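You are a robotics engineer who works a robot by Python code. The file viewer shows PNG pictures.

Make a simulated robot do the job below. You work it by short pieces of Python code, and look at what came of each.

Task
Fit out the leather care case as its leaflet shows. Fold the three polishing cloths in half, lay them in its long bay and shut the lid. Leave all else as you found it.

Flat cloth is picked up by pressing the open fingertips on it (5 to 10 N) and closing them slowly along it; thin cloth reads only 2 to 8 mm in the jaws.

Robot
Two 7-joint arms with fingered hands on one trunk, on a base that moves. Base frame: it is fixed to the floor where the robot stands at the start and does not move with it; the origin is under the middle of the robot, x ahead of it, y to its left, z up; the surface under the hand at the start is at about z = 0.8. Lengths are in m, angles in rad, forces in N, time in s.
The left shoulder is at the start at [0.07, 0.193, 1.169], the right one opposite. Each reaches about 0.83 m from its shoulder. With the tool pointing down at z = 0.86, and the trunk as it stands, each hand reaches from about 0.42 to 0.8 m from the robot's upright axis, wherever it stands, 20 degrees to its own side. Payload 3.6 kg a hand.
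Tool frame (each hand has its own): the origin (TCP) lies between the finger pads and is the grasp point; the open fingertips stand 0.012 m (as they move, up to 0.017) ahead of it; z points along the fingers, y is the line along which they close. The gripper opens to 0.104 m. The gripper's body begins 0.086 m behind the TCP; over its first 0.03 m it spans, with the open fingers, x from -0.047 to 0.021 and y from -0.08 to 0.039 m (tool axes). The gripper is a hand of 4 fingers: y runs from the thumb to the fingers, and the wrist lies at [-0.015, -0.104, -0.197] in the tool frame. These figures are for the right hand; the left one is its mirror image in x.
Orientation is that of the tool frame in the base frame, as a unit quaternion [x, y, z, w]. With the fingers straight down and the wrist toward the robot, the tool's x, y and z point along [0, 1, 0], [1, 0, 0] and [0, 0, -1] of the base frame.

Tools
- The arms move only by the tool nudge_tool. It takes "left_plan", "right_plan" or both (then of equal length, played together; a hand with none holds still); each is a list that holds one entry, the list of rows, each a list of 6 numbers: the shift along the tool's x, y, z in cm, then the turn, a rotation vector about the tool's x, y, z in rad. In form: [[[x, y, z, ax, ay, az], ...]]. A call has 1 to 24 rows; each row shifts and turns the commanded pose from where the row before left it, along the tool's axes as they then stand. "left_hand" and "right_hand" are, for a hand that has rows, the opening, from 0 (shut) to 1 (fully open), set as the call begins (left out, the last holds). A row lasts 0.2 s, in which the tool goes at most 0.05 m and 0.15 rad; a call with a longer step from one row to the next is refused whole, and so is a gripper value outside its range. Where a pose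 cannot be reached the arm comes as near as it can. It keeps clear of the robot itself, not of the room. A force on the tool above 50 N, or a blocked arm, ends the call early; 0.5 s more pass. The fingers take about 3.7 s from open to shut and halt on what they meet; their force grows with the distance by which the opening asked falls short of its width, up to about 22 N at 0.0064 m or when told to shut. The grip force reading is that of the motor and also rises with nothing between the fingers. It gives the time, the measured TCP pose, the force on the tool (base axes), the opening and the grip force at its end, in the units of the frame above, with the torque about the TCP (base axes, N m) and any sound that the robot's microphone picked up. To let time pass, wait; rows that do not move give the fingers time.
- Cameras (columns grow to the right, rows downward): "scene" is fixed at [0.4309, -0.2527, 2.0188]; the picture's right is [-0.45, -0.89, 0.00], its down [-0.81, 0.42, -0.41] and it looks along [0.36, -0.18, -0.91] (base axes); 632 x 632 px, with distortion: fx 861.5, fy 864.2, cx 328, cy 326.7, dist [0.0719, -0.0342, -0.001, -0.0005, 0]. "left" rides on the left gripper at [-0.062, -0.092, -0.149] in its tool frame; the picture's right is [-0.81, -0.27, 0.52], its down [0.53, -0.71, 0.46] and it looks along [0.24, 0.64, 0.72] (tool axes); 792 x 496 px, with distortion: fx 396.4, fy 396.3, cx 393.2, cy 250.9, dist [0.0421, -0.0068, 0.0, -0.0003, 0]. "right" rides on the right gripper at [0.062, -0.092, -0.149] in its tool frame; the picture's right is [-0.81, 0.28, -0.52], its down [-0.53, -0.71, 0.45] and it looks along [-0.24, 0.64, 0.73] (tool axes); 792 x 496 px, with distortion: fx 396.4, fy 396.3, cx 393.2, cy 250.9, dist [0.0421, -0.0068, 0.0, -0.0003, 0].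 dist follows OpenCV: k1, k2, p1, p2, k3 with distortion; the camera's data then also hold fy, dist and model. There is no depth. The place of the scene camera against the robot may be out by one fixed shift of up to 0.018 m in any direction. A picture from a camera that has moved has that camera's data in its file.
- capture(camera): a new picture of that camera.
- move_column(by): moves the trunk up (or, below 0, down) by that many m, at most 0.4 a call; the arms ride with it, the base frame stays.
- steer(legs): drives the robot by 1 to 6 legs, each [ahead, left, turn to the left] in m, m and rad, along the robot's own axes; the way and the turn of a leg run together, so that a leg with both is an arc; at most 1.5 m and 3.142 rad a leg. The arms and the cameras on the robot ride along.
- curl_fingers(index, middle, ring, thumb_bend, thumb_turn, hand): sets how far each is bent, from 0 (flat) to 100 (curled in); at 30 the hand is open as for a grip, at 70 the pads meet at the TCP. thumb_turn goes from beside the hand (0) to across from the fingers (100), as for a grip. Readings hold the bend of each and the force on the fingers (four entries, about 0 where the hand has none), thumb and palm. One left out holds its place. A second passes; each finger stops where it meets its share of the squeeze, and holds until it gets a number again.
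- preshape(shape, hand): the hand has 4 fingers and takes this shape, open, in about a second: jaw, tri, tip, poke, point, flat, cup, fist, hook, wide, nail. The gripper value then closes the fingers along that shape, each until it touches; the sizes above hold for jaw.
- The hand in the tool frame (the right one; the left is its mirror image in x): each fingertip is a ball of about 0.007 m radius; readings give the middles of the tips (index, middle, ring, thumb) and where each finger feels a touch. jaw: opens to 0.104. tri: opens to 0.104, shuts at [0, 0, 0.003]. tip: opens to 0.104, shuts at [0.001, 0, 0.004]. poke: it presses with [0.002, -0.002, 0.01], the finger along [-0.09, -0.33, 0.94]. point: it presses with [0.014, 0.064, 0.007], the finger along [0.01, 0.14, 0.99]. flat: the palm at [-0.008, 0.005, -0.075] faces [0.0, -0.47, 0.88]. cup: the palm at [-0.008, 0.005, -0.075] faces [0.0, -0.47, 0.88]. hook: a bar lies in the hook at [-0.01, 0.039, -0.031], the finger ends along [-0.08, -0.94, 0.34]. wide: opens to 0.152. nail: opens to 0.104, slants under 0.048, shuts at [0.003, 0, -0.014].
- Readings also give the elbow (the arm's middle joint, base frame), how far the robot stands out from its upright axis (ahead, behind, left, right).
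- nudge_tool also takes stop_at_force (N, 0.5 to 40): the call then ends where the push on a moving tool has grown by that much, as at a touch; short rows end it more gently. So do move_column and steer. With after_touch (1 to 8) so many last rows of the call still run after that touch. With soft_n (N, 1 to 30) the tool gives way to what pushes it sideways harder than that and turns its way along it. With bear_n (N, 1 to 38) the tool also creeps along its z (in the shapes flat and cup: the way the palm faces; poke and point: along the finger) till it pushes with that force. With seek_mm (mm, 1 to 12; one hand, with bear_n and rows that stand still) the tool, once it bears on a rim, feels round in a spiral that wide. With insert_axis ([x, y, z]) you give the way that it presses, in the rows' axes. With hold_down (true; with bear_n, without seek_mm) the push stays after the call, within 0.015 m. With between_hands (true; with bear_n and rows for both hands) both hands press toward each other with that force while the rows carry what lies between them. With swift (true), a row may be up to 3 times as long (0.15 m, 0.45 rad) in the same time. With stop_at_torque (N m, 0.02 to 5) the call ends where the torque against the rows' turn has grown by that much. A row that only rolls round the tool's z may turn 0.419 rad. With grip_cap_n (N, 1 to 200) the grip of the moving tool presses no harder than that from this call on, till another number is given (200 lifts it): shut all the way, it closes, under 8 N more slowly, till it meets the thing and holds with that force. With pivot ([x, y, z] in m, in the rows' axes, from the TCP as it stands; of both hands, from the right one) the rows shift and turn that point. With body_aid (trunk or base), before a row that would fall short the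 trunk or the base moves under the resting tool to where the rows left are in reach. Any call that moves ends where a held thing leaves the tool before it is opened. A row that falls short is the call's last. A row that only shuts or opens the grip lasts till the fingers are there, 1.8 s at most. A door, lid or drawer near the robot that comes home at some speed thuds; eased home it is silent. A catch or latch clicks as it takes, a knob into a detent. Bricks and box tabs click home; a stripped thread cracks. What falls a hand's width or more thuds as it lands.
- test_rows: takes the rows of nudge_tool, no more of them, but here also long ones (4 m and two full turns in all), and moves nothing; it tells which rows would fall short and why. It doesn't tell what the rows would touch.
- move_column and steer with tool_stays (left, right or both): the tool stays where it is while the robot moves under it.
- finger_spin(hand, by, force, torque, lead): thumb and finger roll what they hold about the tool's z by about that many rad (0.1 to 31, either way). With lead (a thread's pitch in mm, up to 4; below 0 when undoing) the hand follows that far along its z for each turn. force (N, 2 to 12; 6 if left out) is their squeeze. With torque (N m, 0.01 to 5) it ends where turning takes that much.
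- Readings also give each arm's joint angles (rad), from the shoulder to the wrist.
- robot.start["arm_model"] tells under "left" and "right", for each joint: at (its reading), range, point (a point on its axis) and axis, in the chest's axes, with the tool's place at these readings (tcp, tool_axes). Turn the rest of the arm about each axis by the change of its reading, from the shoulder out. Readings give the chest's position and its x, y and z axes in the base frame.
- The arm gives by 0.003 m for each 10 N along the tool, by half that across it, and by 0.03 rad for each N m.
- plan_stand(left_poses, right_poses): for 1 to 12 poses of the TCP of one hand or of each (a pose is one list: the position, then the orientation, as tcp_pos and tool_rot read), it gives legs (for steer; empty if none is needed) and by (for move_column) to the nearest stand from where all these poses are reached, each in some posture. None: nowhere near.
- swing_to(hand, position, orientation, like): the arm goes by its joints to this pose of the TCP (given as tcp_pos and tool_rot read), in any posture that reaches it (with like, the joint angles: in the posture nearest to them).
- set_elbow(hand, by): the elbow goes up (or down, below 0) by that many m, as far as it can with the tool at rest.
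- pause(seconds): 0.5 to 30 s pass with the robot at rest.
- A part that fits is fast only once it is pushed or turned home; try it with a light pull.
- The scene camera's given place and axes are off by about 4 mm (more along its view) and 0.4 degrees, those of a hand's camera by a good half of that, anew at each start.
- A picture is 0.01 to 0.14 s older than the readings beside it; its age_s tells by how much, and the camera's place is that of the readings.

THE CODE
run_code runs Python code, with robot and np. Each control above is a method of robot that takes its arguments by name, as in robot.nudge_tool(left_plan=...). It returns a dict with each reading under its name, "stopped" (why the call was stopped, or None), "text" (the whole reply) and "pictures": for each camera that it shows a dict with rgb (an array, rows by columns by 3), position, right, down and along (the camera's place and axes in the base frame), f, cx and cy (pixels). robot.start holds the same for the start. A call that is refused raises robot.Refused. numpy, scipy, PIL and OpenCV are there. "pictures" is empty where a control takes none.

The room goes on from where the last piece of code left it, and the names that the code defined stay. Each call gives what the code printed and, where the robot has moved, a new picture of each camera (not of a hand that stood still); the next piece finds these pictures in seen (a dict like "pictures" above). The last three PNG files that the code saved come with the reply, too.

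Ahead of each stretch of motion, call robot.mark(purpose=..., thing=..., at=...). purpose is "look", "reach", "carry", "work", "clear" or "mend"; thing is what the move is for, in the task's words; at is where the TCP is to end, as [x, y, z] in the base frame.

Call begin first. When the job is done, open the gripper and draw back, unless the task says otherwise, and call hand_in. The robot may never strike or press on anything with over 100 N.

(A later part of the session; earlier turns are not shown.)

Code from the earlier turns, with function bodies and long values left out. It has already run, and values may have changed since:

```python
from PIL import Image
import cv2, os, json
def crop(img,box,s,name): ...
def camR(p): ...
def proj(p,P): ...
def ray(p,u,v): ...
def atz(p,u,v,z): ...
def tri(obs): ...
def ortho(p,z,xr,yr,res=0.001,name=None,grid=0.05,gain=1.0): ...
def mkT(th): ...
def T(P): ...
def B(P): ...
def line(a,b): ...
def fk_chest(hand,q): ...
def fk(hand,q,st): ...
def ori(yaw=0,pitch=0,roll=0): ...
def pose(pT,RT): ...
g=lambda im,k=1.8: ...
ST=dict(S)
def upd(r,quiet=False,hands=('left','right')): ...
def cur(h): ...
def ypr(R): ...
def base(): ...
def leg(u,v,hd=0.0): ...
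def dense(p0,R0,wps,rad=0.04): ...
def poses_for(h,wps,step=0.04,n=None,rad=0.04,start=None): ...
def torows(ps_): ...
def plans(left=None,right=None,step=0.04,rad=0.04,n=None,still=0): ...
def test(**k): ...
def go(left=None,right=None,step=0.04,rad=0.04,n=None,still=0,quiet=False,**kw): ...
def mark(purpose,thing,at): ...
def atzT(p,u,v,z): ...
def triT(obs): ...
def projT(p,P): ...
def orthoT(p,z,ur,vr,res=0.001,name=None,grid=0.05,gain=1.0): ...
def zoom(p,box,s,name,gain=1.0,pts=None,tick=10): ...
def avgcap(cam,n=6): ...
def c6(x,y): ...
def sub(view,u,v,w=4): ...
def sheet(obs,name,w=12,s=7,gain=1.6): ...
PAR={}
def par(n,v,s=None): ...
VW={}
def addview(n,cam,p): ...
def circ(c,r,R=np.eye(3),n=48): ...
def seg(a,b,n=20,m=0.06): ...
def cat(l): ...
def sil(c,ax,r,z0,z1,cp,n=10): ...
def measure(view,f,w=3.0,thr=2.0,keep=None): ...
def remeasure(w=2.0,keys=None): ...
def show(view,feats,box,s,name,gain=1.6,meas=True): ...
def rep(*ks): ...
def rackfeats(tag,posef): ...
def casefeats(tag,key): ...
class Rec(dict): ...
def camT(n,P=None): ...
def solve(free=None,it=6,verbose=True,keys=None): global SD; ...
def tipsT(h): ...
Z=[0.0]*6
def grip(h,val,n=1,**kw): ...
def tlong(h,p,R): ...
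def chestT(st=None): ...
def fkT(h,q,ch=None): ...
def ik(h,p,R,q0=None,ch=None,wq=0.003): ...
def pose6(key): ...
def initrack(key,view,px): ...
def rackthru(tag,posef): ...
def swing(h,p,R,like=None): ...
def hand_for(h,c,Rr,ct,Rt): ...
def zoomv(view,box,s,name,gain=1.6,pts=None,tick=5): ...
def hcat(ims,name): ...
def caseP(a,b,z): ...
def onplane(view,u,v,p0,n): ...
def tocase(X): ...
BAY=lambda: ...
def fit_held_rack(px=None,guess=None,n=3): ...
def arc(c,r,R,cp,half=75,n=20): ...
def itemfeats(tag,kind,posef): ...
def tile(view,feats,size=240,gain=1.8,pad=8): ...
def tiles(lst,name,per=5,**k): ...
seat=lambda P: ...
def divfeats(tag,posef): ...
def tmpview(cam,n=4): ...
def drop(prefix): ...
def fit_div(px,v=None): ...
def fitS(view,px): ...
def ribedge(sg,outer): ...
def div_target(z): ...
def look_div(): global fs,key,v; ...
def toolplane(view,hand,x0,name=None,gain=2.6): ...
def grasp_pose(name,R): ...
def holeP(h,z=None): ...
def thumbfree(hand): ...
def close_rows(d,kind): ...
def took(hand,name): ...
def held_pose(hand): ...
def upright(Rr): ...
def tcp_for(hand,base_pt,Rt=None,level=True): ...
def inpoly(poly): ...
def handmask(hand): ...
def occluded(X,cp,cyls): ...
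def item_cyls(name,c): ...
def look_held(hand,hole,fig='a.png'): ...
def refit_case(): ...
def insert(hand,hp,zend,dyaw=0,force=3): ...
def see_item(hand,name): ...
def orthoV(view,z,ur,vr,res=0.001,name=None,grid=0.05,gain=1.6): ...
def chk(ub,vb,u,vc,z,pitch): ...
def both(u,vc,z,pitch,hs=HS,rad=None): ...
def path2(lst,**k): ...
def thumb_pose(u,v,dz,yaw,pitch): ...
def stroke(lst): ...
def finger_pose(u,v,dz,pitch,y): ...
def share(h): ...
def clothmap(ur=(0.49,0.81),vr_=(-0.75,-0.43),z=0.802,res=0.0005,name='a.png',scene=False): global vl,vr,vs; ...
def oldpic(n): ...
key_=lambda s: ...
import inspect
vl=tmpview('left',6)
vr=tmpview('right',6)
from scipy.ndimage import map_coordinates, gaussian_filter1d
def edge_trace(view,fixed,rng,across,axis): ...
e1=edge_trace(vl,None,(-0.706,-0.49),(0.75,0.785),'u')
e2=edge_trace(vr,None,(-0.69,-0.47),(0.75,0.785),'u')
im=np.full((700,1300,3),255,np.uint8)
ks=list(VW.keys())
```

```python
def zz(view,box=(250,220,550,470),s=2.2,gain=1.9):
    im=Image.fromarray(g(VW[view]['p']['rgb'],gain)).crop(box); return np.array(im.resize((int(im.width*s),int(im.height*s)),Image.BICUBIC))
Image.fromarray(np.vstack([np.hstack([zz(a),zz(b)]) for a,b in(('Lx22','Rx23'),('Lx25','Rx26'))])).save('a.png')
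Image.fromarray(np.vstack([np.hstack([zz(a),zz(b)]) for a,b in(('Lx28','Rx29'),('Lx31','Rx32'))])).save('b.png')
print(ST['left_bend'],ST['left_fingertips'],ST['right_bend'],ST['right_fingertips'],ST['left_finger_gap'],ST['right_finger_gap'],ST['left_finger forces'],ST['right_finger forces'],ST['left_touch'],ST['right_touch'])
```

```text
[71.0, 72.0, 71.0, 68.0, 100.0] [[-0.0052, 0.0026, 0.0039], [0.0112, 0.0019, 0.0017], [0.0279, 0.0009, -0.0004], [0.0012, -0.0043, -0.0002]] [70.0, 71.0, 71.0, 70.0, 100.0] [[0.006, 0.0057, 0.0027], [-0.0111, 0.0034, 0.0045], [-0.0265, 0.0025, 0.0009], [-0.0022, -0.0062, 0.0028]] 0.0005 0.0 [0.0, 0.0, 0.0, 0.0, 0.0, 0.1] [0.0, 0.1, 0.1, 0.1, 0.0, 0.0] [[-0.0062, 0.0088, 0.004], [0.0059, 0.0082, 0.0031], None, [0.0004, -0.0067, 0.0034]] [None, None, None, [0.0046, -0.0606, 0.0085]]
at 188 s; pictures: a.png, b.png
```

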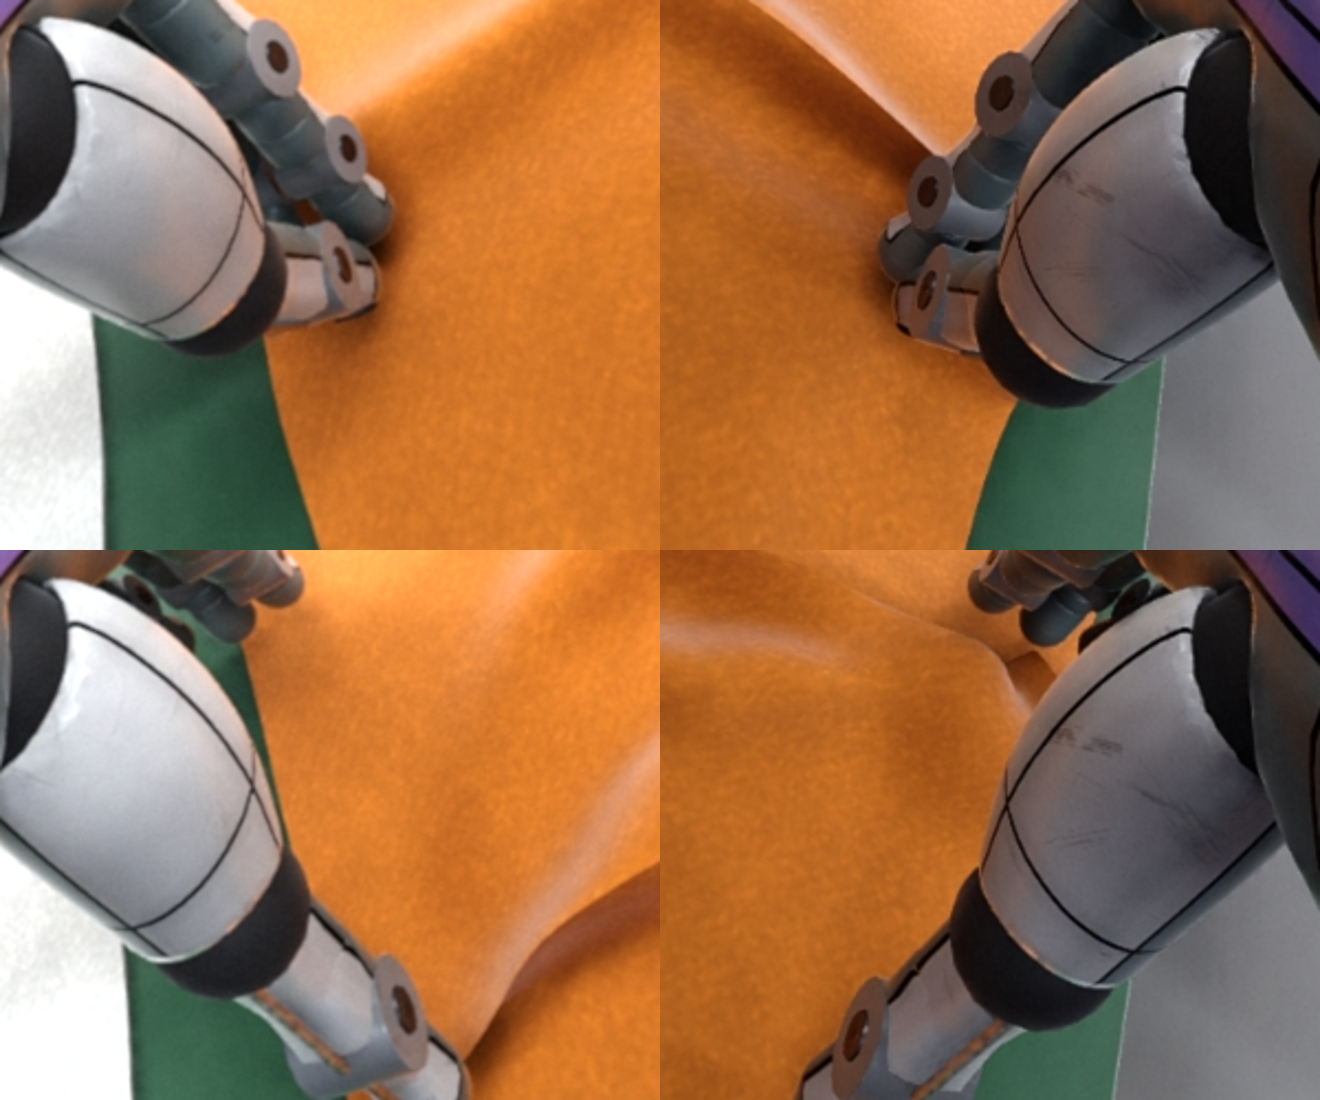

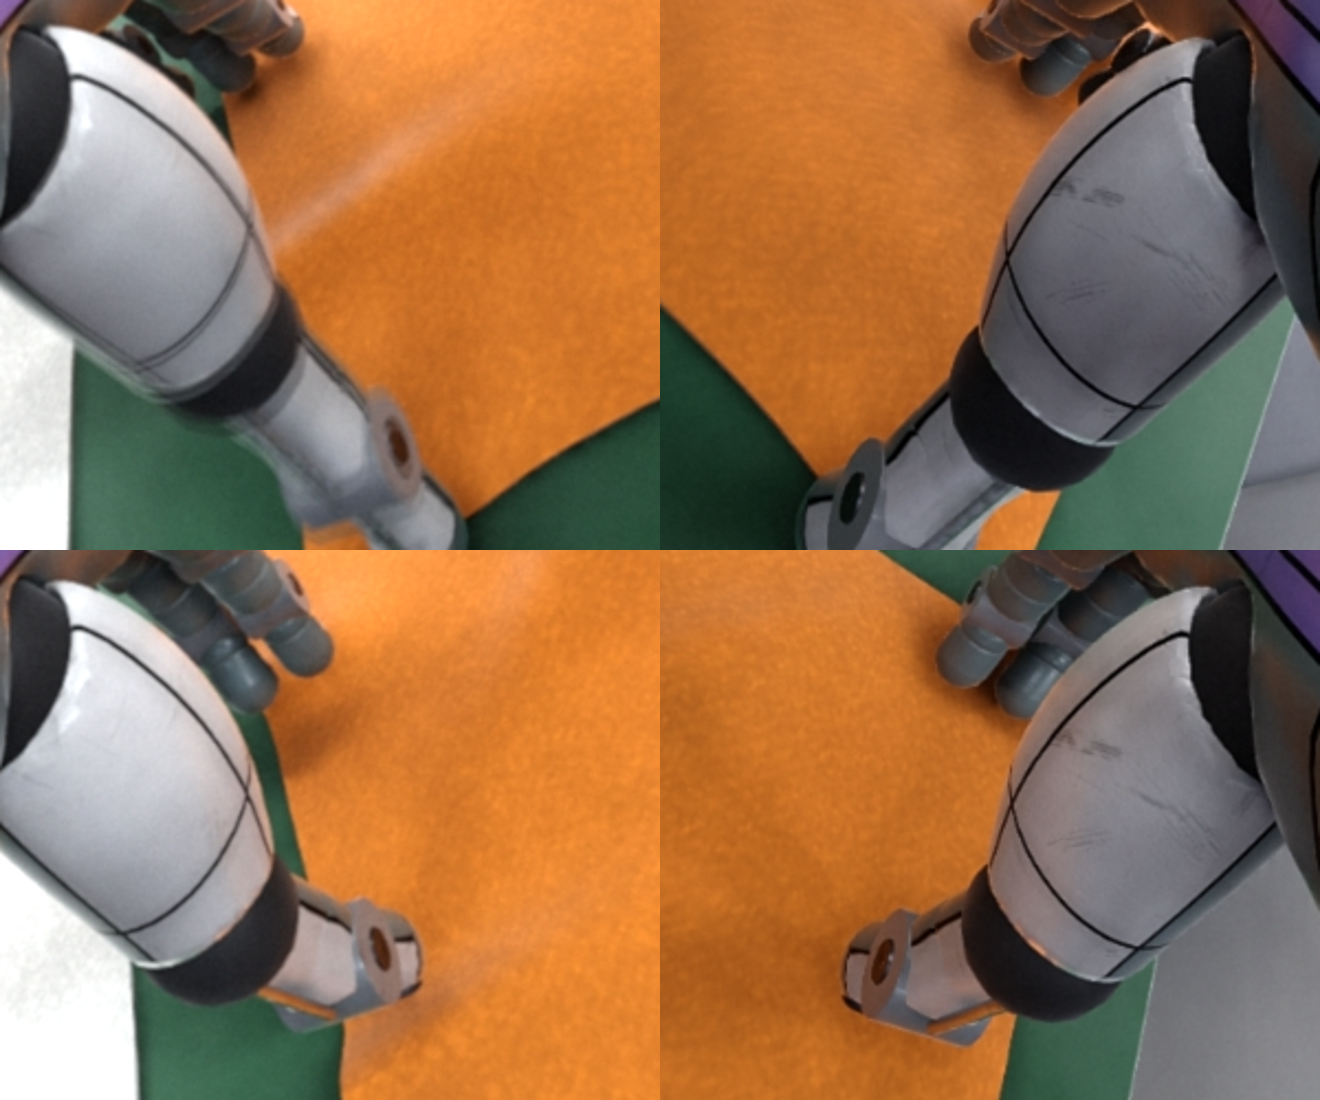

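```python
mark('mend','orange polishing cloth',[0.648,-0.498,0.813])
go(left=[(np.array([0.648,-0.498,0.8145]),ori(0,-0.2))],right=[(np.array([0.648,-0.688,0.8145]),ori(0,0.2))],n=10,left_hand=0.55,right_hand=0.55,grip_cap_n=200,quiet=True)
r=robot.nudge_tool(left_plan=[[Z]*3],right_plan=[[Z]*3],bear_n=6); upd(r)
for h in('left','right'): print(h,share(h),ST[h+'_finger forces'],'\n',tipsT(h).round(4))
clothmap(name='a.png')
```

```text
t 191.9 stopped: None
left T [ 0.6482 -0.4976  0.8122] ypr [-0.1  0.  -0.2] F [-0.6  0.5  6.4] gap 0.0564 grip 0.0
right T [ 0.6484 -0.6878  0.8122] ypr [-0.1  0.2  0. ] F [-0.1 -0.9  7.5] gap 0.0575 grip 0.1
["left joints allow a turn about the tool's z of: [4.189, -1.571]", "right joints allow a turn about the tool's z of: [1.745, -4.014]"]
left 0.0324 [0.1, 0.0, 0.1, 0.1, 0.0, 0.1] 
 [[ 0.683  -0.5036  0.8082]
 [ 0.6825 -0.4859  0.8092]
 [ 0.6842 -0.4695  0.8125]
 [ 0.6126 -0.4975  0.8091]]
right -0.008 [0.0, 0.0, 0.0, 0.0, 0.1, 0.0] 
 [[ 0.6846 -0.6819  0.8084]
 [ 0.6842 -0.6987  0.8084]
 [ 0.6844 -0.7165  0.8124]
 [ 0.6111 -0.6869  0.8093]]
at 192 s; pictures: scene, right, left, a.png
```

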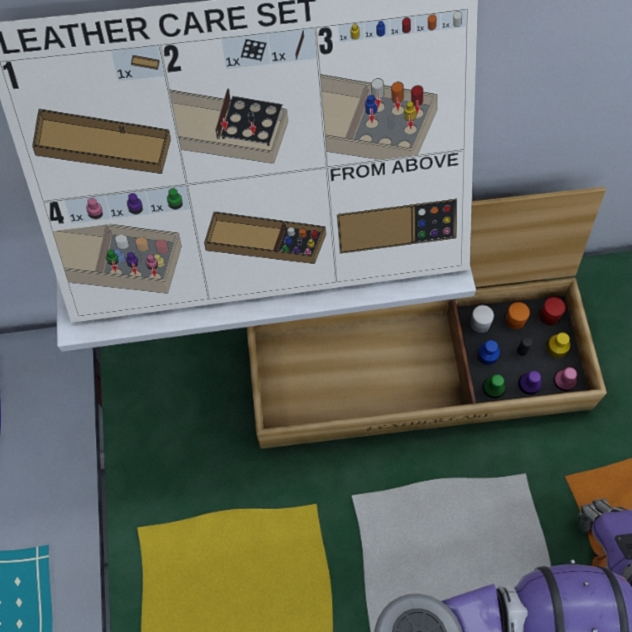

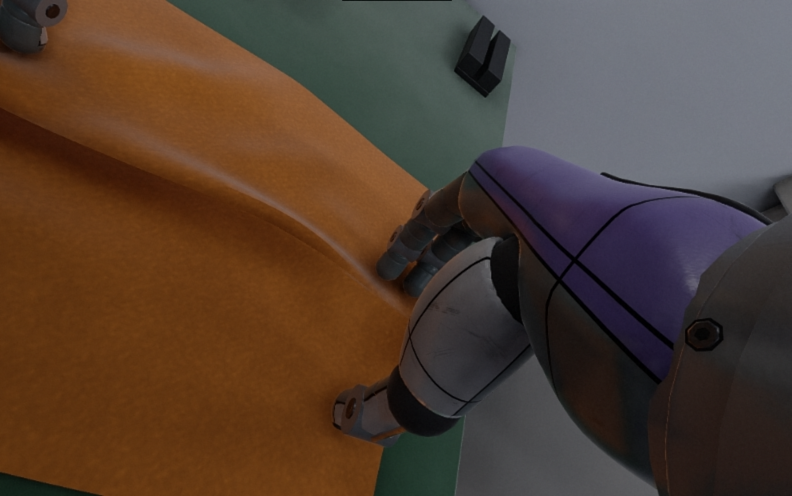

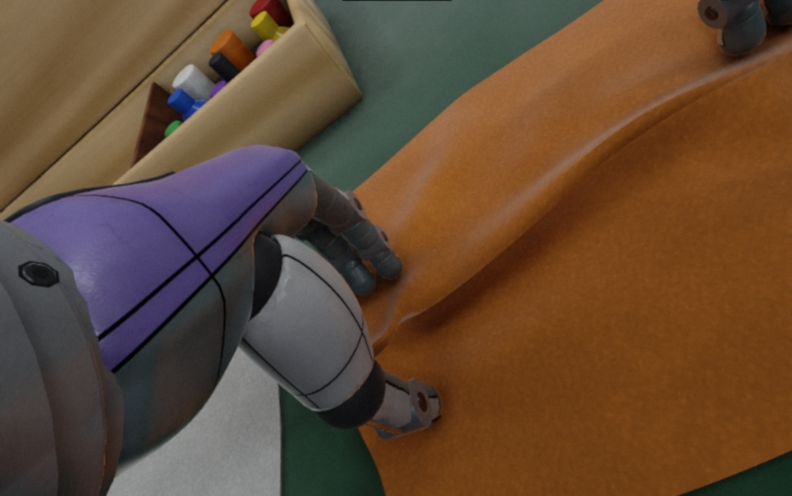

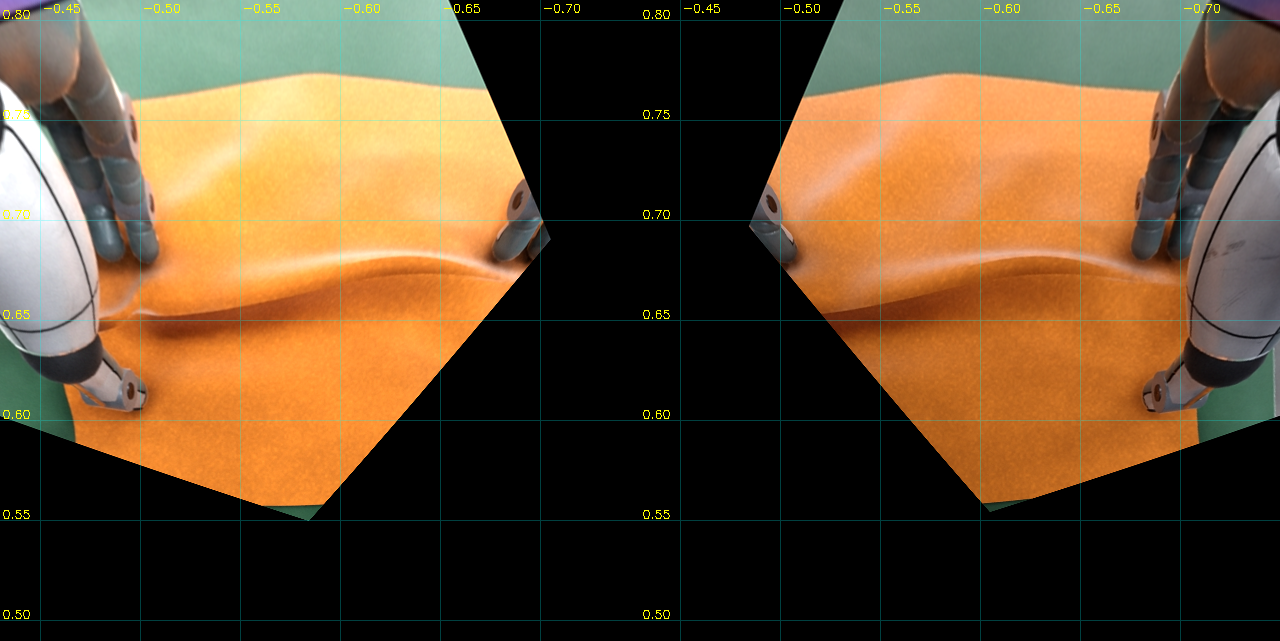

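```python
mark('mend','orange polishing cloth',[0.626,-0.498,0.812])
rowsL=[[0,-0.28,0,-0.007 if i==0 else 0,0,0] for i in range(8)]+[Z]
rowsR=[[0,-0.28,0,0,0,0] for i in range(8)]+[Z]
r=robot.nudge_tool(left_plan=[rowsL],right_plan=[rowsR],left_hand=0.98,right_hand=0.98,bear_n=6); upd(r)
for h in('left','right'): print(h,share(h),T(ST[h+'_ft_torque']).round(3),'\n',tipsT(h).round(4))
clothmap(name='a.png')
```

```text
t 194.4 stopped: None
left T [ 0.6279 -0.4977  0.8116] ypr [ 0.1  0.6 -0.1] F [ 3.4 -0.2  6.5] gap 0.0956 grip 0.2
right T [ 0.6284 -0.6876  0.811 ] ypr [-0.1  0.6  0. ] F [4.8 0.3 6.8] gap 0.0942 grip 0.1
["left joints allow a turn about the tool's z of: [4.363, -1.396]", "right joints allow a turn about the tool's z of: [1.745, -4.014]"]
left 0.062 [ 0.062 -0.403 -0.03 ] 
 [[ 0.6863 -0.5039  0.8092]
 [ 0.6858 -0.4861  0.8085]
 [ 0.6869 -0.4696  0.8119]
 [ 0.5699 -0.4973  0.8094]]
right 0.0357 [-0.082 -0.243  0.04 ] 
 [[ 0.6863 -0.6812  0.8088]
 [ 0.6886 -0.6987  0.8093]
 [ 0.6864 -0.7156  0.8114]
 [ 0.5727 -0.6874  0.8081]]
at 197 s; pictures: scene, right, left, a.png
```

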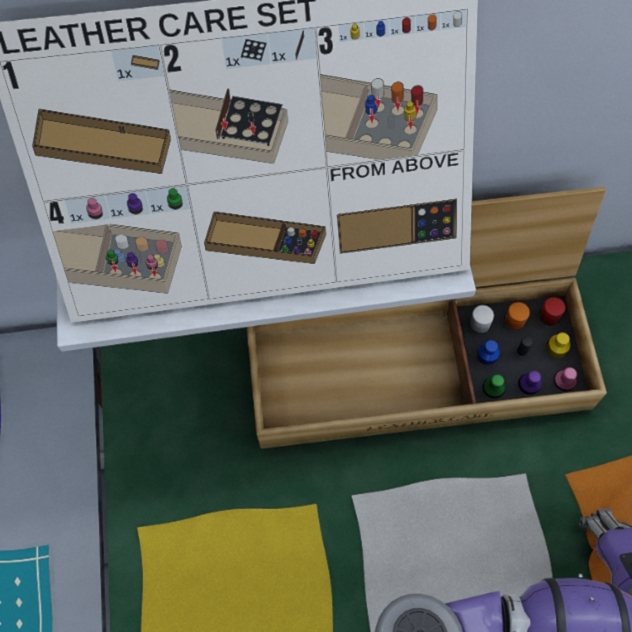

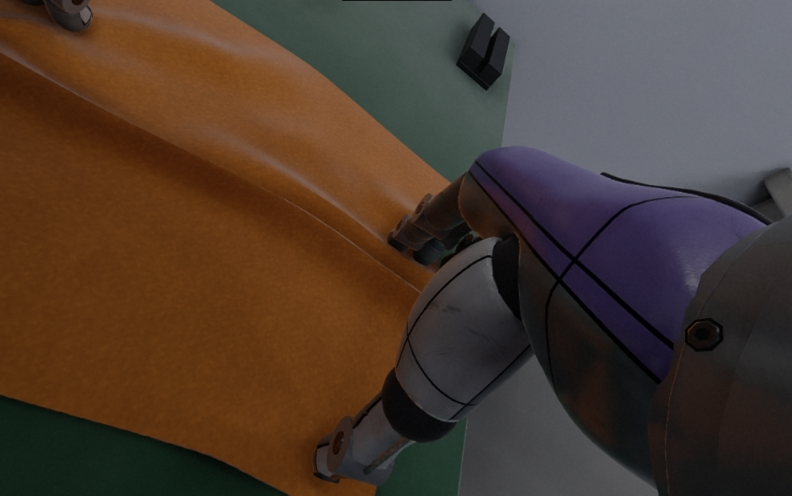

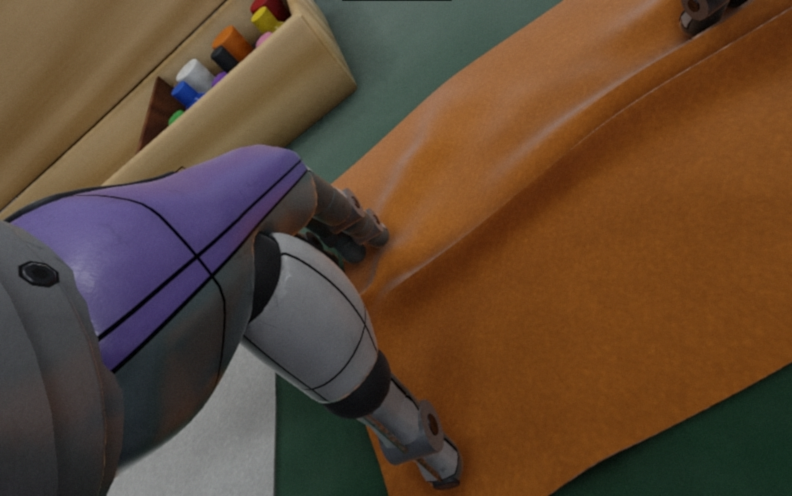

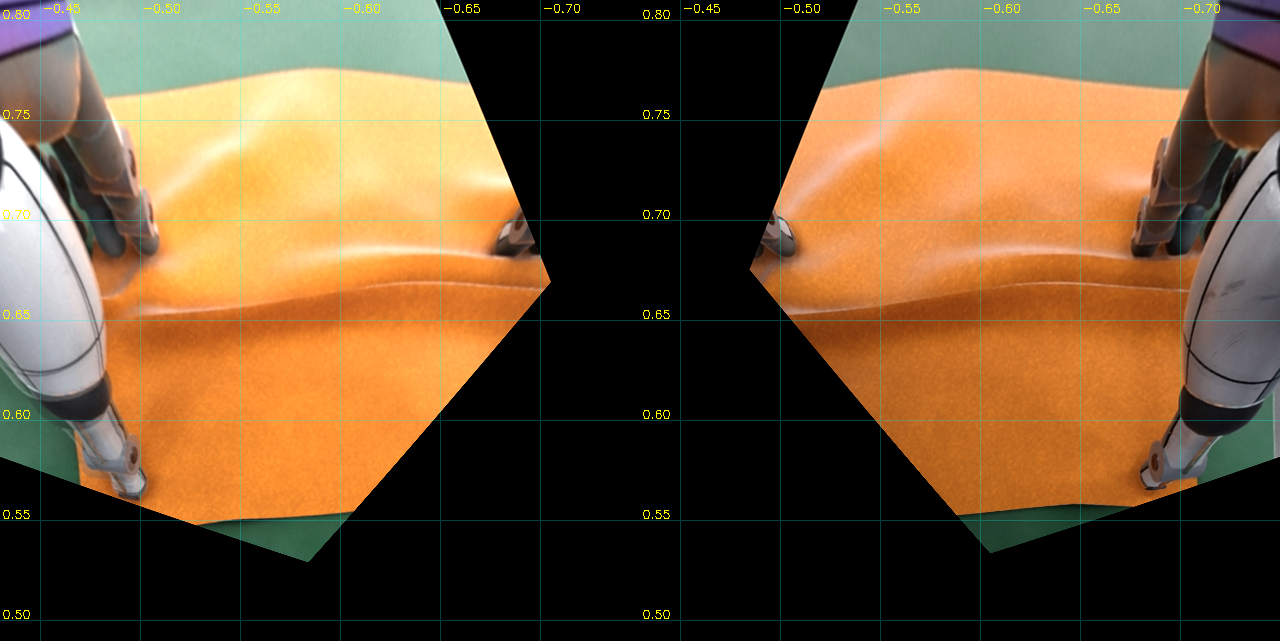

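```python
from scipy.ndimage import uniform_filter, gaussian_filter
def heightmap(va,vb,ur,vr_,zs=np.arange(0.799,0.832,0.0005),res=0.0005,win=7):
    us=np.arange(ur[1],ur[0],-res); vs_=np.arange(vr_[1],vr_[0],-res); U,V=np.meshgrid(us,vs_,indexing='ij')
    cs=[camT(va),camT(vb)]; ims=[np.log(VW[x]['p']['rgb'].astype(float).sum(2)+20) for x in(va,vb)]
    ims=[gaussian_filter(i,0.6)-gaussian_filter(i,3) for i in ims]; S=[]
    for z in zs:
        P=np.c_[U.ravel(),V.ravel(),np.full(U.size,z)]; o=[]
        for c,i in zip(cs,ims):
            px=np.array(proj(c,P)); o.append(map_coordinates(i,[px[:,1],px[:,0]],order=1,cval=0).reshape(U.shape))
        a,b=o; f=lambda x:gaussian_filter(x,(win*0.5,win))
        S.append(f(a*b)/np.sqrt(f(a*a)*f(b*b)+1e-12))
    S=np.array(S); return us,vs_,zs,S
vl=tmpview('left',8); vr=tmpview('right',8)
us,vs_,zs,S=heightmap(vl,vr,(0.54,0.79),(-0.69,-0.50))
H=zs[S.argmax(0)]; Q=S.max(0)
im=cv2.applyColorMap(np.clip((H-0.799)/0.03*255,0,255).astype(np.uint8),cv2.COLORMAP_JET)[...,::-1].copy(); im[Q<0.45]=0
rows_=[]
for vv in(-0.53,-0.56,-0.59,-0.62,-0.65,-0.67):
    j=np.abs(vs_-vv).argmin(); s=np.clip(S[::-1,::-1,j],0,1)**2*255; s=cv2.resize(s.astype(np.uint8),None,fx=2,fy=2); cv2.putText(s,str(vv),(5,15),0,0.5,255,1)
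    for uu in np.arange(0.55,0.79,0.02): x=int((uu-0.54)/0.0005*2); cv2.line(s,(x,0),(x,6),255,1); cv2.putText(s,'%.2f'%uu,(x-12,32),0,0.35,255,1)
    rows_.append(s)
Image.fromarray(im).resize((760,1000)).save('a.png'); Image.fromarray(np.vstack(rows_)).save('b.png')
```

```text
at 201 s; pictures: a.png, b.png
```

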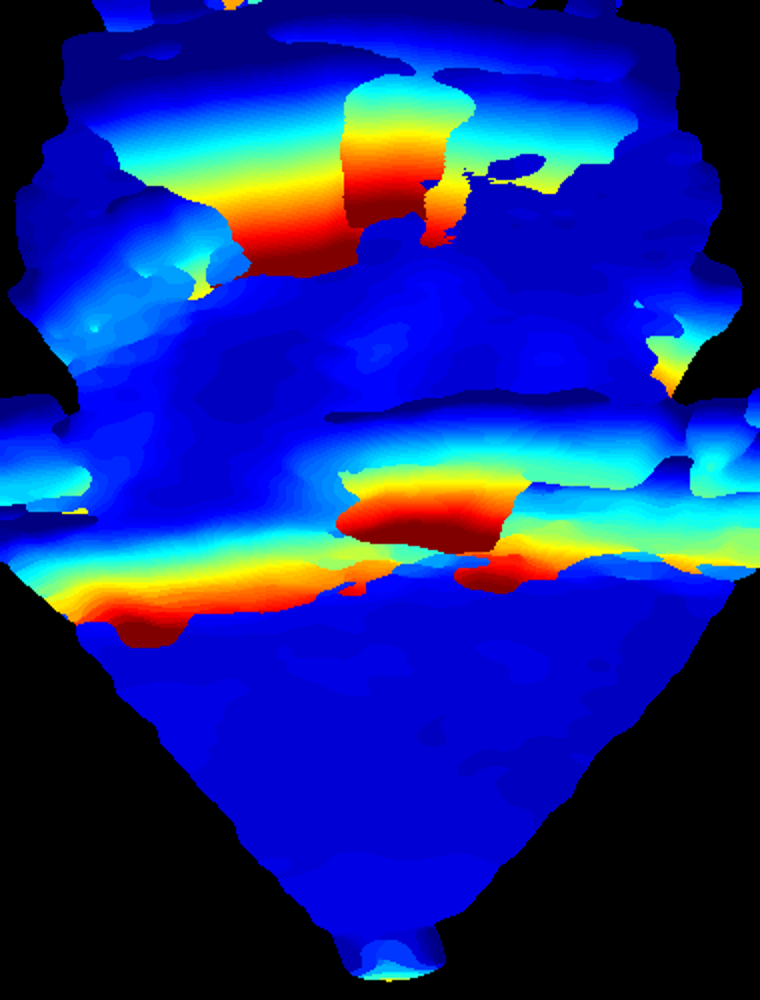

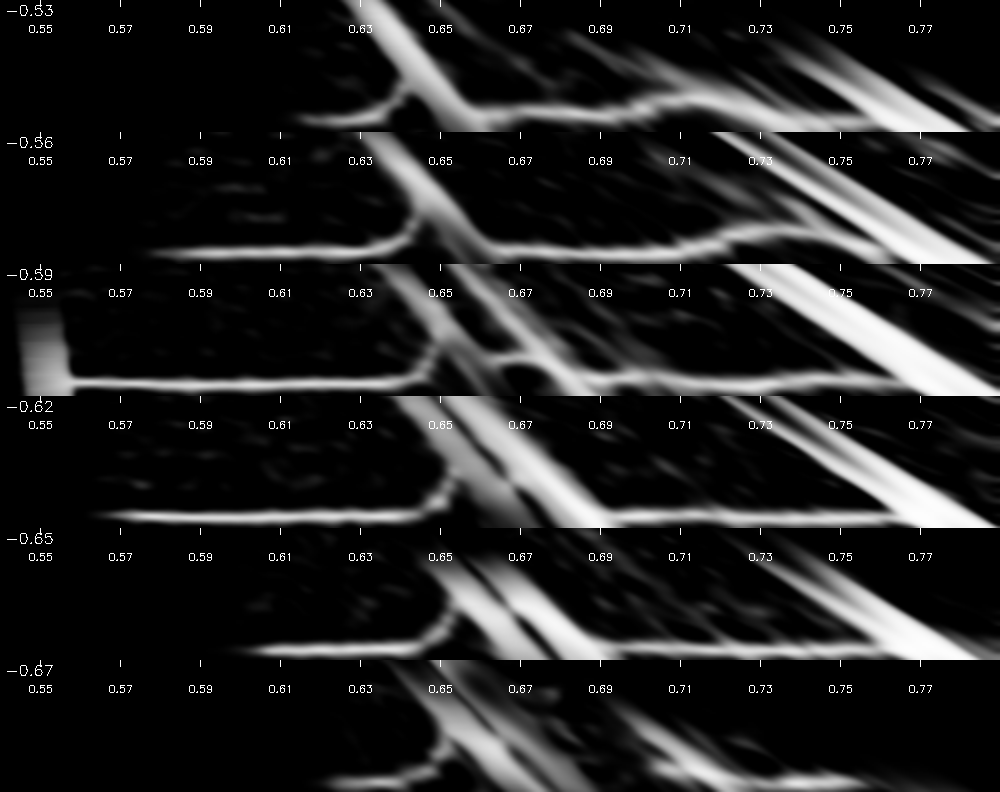

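```python
pl,Rl=cur('left'); pr,Rr=cur('right')
for d in(0.028,0.036):
    test(left=[(pl+[-0.003,0,0.0015],ori(0,2.2)),(pl+[-d,0,0.0015],ori(0,2.2))],right=[(pr+[-0.003,0,0.0015],ori(0,2.2)),(pr+[-d,0,0.0015],ori(0,2.2))],n=8)
print(ST['left_joint angles'],ST['right_joint angles'])
print([j['range'] for j in robot.start['arm_model']['right']['joints']] if 'joints' in robot.start['arm_model']['right'] else robot.start['arm_model']['right'])
```

```text
8 rows: every row is in reach
8 rows: every row is in reach
[1.986, 0.4, -1.628, 2.15, 0.716, -1.674, 1.735] [1.772, 1.206, -1.398, 2.375, 0.71, -1.292, 1.258]
{'at': [0.66986, 2.38761, -0.8594, 2.15758, -0.45134, 0.13439, 2.51589], 'range': [[-1.15192, 2.96706], [-0.40143, 2.56563], [-2.56563, 2.56563], [0.03491, 2.51327], [-2.86234, 2.86234], [-2.00713, 2.00713], [-3.00197, 3.00197]], 'point': [[0.02, -0.1246, 0.0], [0.02, -0.1926, 0.0], [-0.0224, -0.2567, 0.0535], [-0.0969, -0.4223, 0.1782], [-0.0073, -0.4553, 0.1629], [0.1777, -0.4711, 0.1007], [0.2276, -0.4712, 0.0776]], 'axis': [[0.0, -1.0, 0.0], [-0.7839, 0.0, -0.6209], [-0.4526, -0.6846, 0.5714], [0.3162, 0.476, 0.8207], [0.9449, -0.0807, -0.3173], [0.2475, 0.8103, 0.5312], [0.9077, -0.0022, -0.4197]], 'slides': [False, False, False, False, False, False, False], 'tcp': [0.363, -0.4565, -0.0238], 'tool_axes': [[0.0022, 1.0, -0.0004], [0.8814, -0.0017, 0.4723], [0.4723, -0.0014, -0.8814]]}
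at 201 s; pictures: scene, right, left
```

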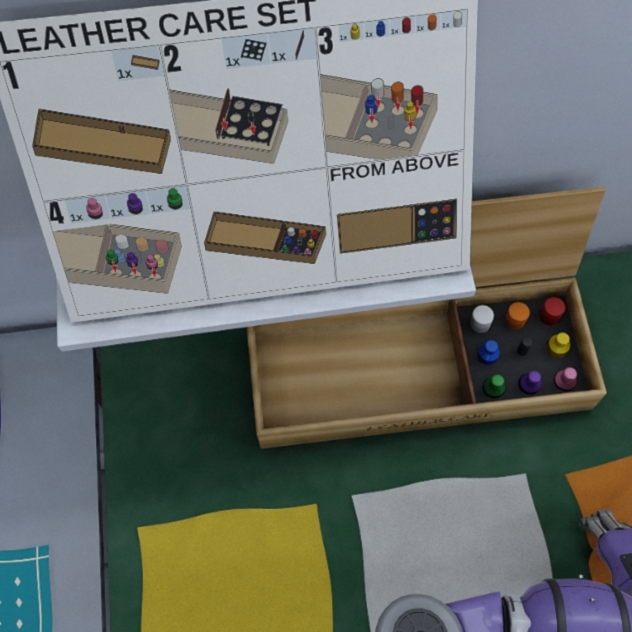

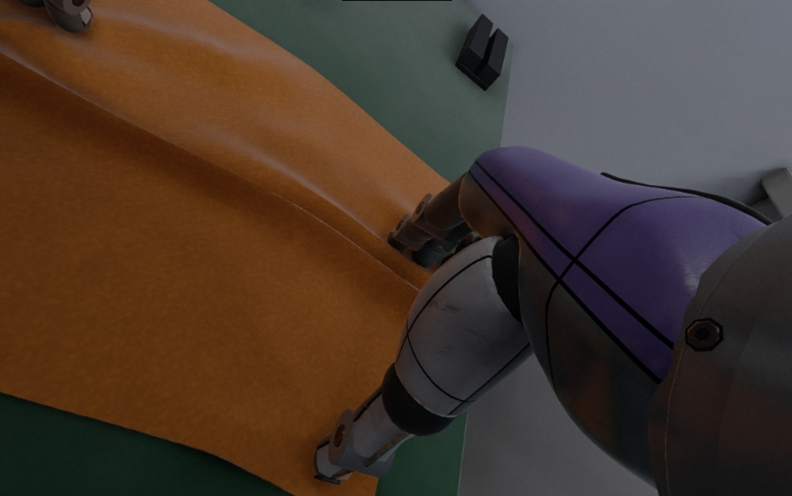

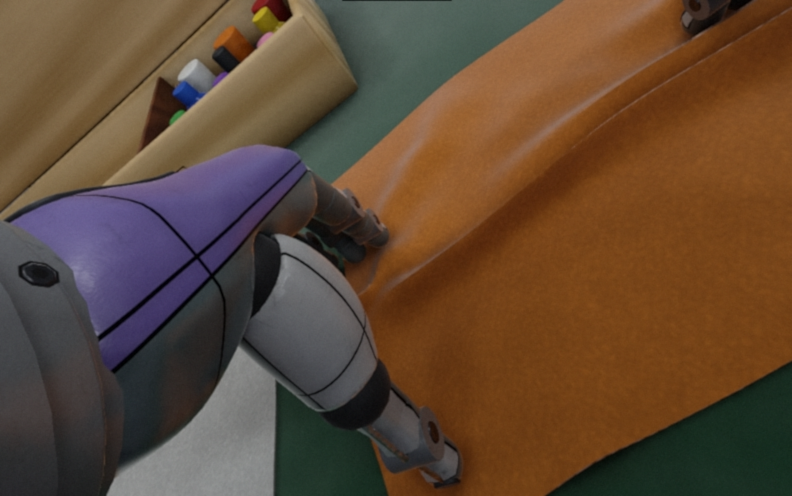

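```python
mark('mend','orange polishing cloth',[0.596,-0.498,0.815])
pl,Rl=cur('left'); pr,Rr=cur('right')
def rowsfrom(h,poses): return torows([cur(h)]+poses)
def dragposes(p,d):
    o=[(p+[0,0,0.0017],ori(0,2.3)),(p+[-0.001,0,0.0034],ori(0,4))]
    for k in range(1,9): o.append((p+[-0.001-d*k/8,0,0.0034],ori(0,4)))
    return o
r=robot.nudge_tool(left_plan=[rowsfrom('left',dragposes(pl,0.031))],right_plan=[rowsfrom('right',dragposes(pr,0.033))],bear_n=6); upd(r)
for h in('left','right'): print(h,share(h),T(ST[h+'_ft_torque']).round(3),'\n',tipsT(h).round(4))
clothmap(name='a.png')
```

```text
t 203.7 stopped: None
left T [ 0.5988 -0.4974  0.8138] ypr [-0.2  3.   0. ] F [4.2 0.9 9.8] gap 0.0913 grip 0.0
right T [ 0.6003 -0.688   0.8145] ypr [0.2 3.4 0. ] F [ 4.7 -1.3  7.1] gap 0.0899 grip 0.1
['right hand out of reach, approached as far as the arm can: row 9 (row 9: joint 4 at its end (1 is at the shoulder); short by 0.001 m and 0.0 rad)', "left joints allow a turn about the tool's z of: [4.538, -1.222]", "right joints allow a turn about the tool's z of: [0.0, -4.363]"]
left -0.0539 [-0.011  0.528 -0.06 ] 
 [[ 0.6573 -0.5039  0.8138]
 [ 0.6569 -0.4861  0.8131]
 [ 0.6579 -0.4696  0.8167]
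 [ 0.5486 -0.4972  0.8082]]
right -0.0371 [0.021 0.263 0.07 ] 
 [[ 0.6565 -0.6816  0.8139]
 [ 0.6587 -0.6993  0.8134]
 [ 0.6584 -0.7156  0.8177]
 [ 0.5557 -0.6874  0.8088]]
at 206 s; pictures: scene, right, left, a.png
```

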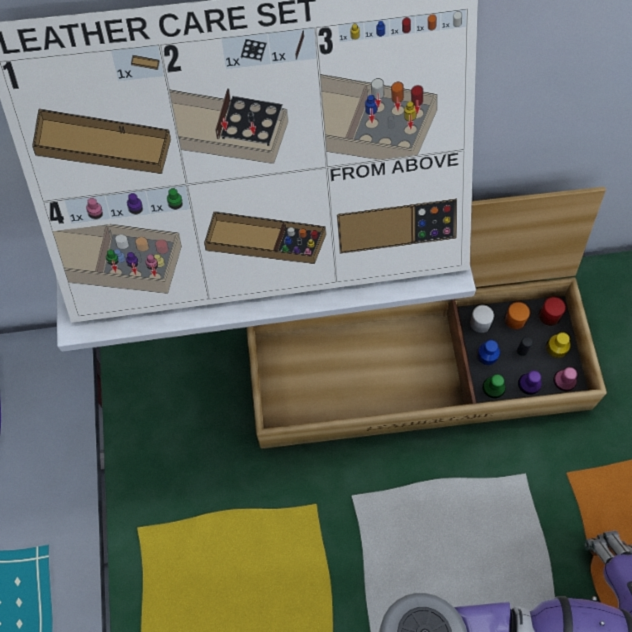

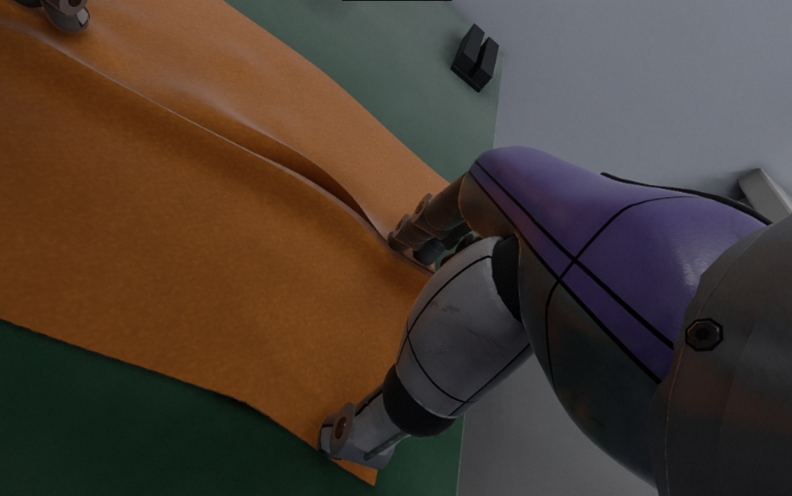

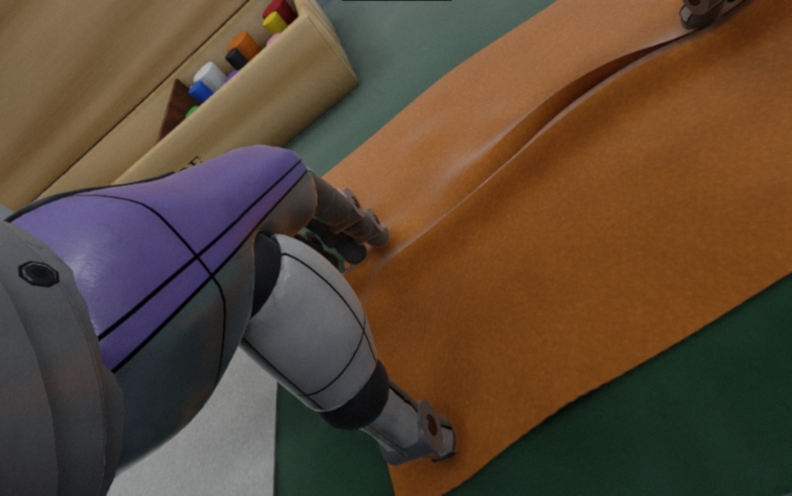

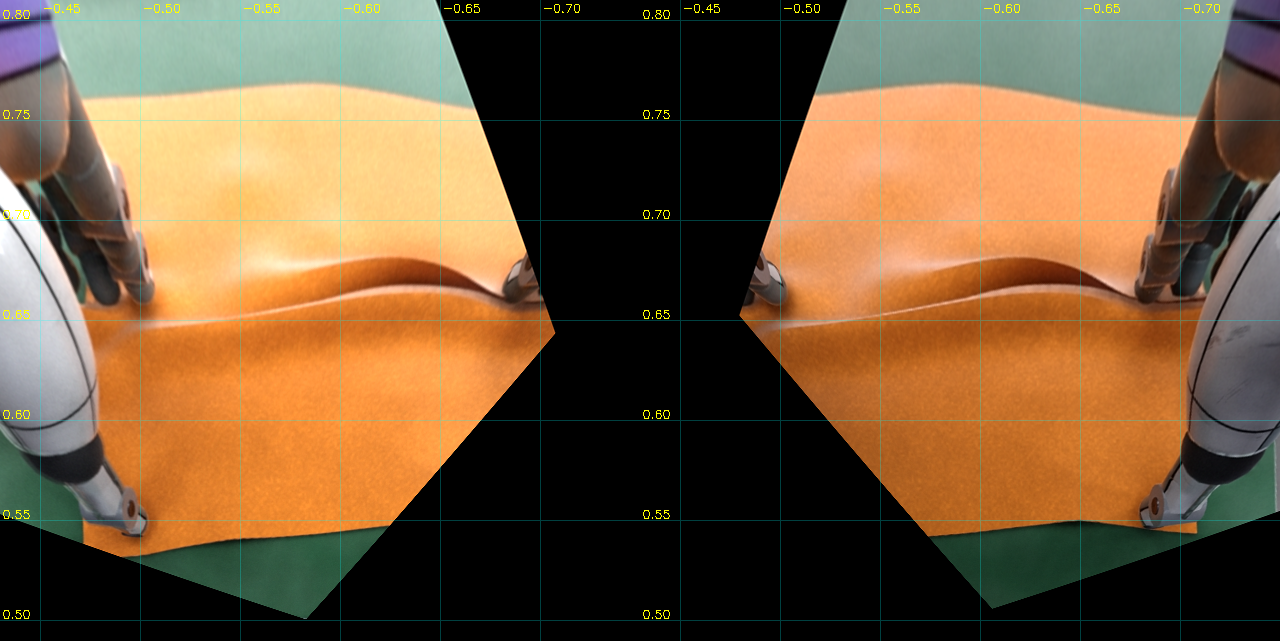

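```python
def sections(vlist,ur=(0.52,0.79),vr_=(-0.69,-0.50),name='b.png',zs=np.arange(0.797,0.832,0.0005),n=8,new=True):
    global vl,vr
    if new: vl=tmpview('left',n); vr=tmpview('right',n)
    us,vs_,zs,S=heightmap(vl,vr,ur,vr_,zs=zs,win=6); rows_=[]
    for vv in vlist:
        j=np.abs(vs_-vv).argmin(); s=np.clip(S[::-1,::-1,j],0,1)**2*255; s=cv2.resize(s.astype(np.uint8),None,fx=2,fy=2); cv2.putText(s,str(vv),(5,15),0,0.5,255,1)
        for uu in np.arange(np.ceil(ur[0]*50)/50,ur[1],0.02): x=int((uu-ur[0])/0.0005*2); cv2.line(s,(x,0),(x,6),255,1); cv2.putText(s,'%.2f'%uu,(x-12,32),0,0.35,255,1)
        rows_.append(s)
    Image.fromarray(np.vstack(rows_)).save(name)
sections((-0.53,-0.55,-0.57,-0.59,-0.61,-0.63,-0.65,-0.665))
Image.fromarray(np.vstack([np.array(Image.fromarray(g(VW[vl]['p']['rgb'],1.7)).crop((340,0,792,330)).resize((1130,825),Image.BICUBIC))])).save('a.png')
Image.fromarray(np.vstack([np.array(Image.fromarray(g(VW[vr]['p']['rgb'],2.2)).crop((0,0,452,330)).resize((1130,825),Image.BICUBIC))])).save('c.png')
```

```text
at 215 s; pictures: b.png, a.png, c.png
```

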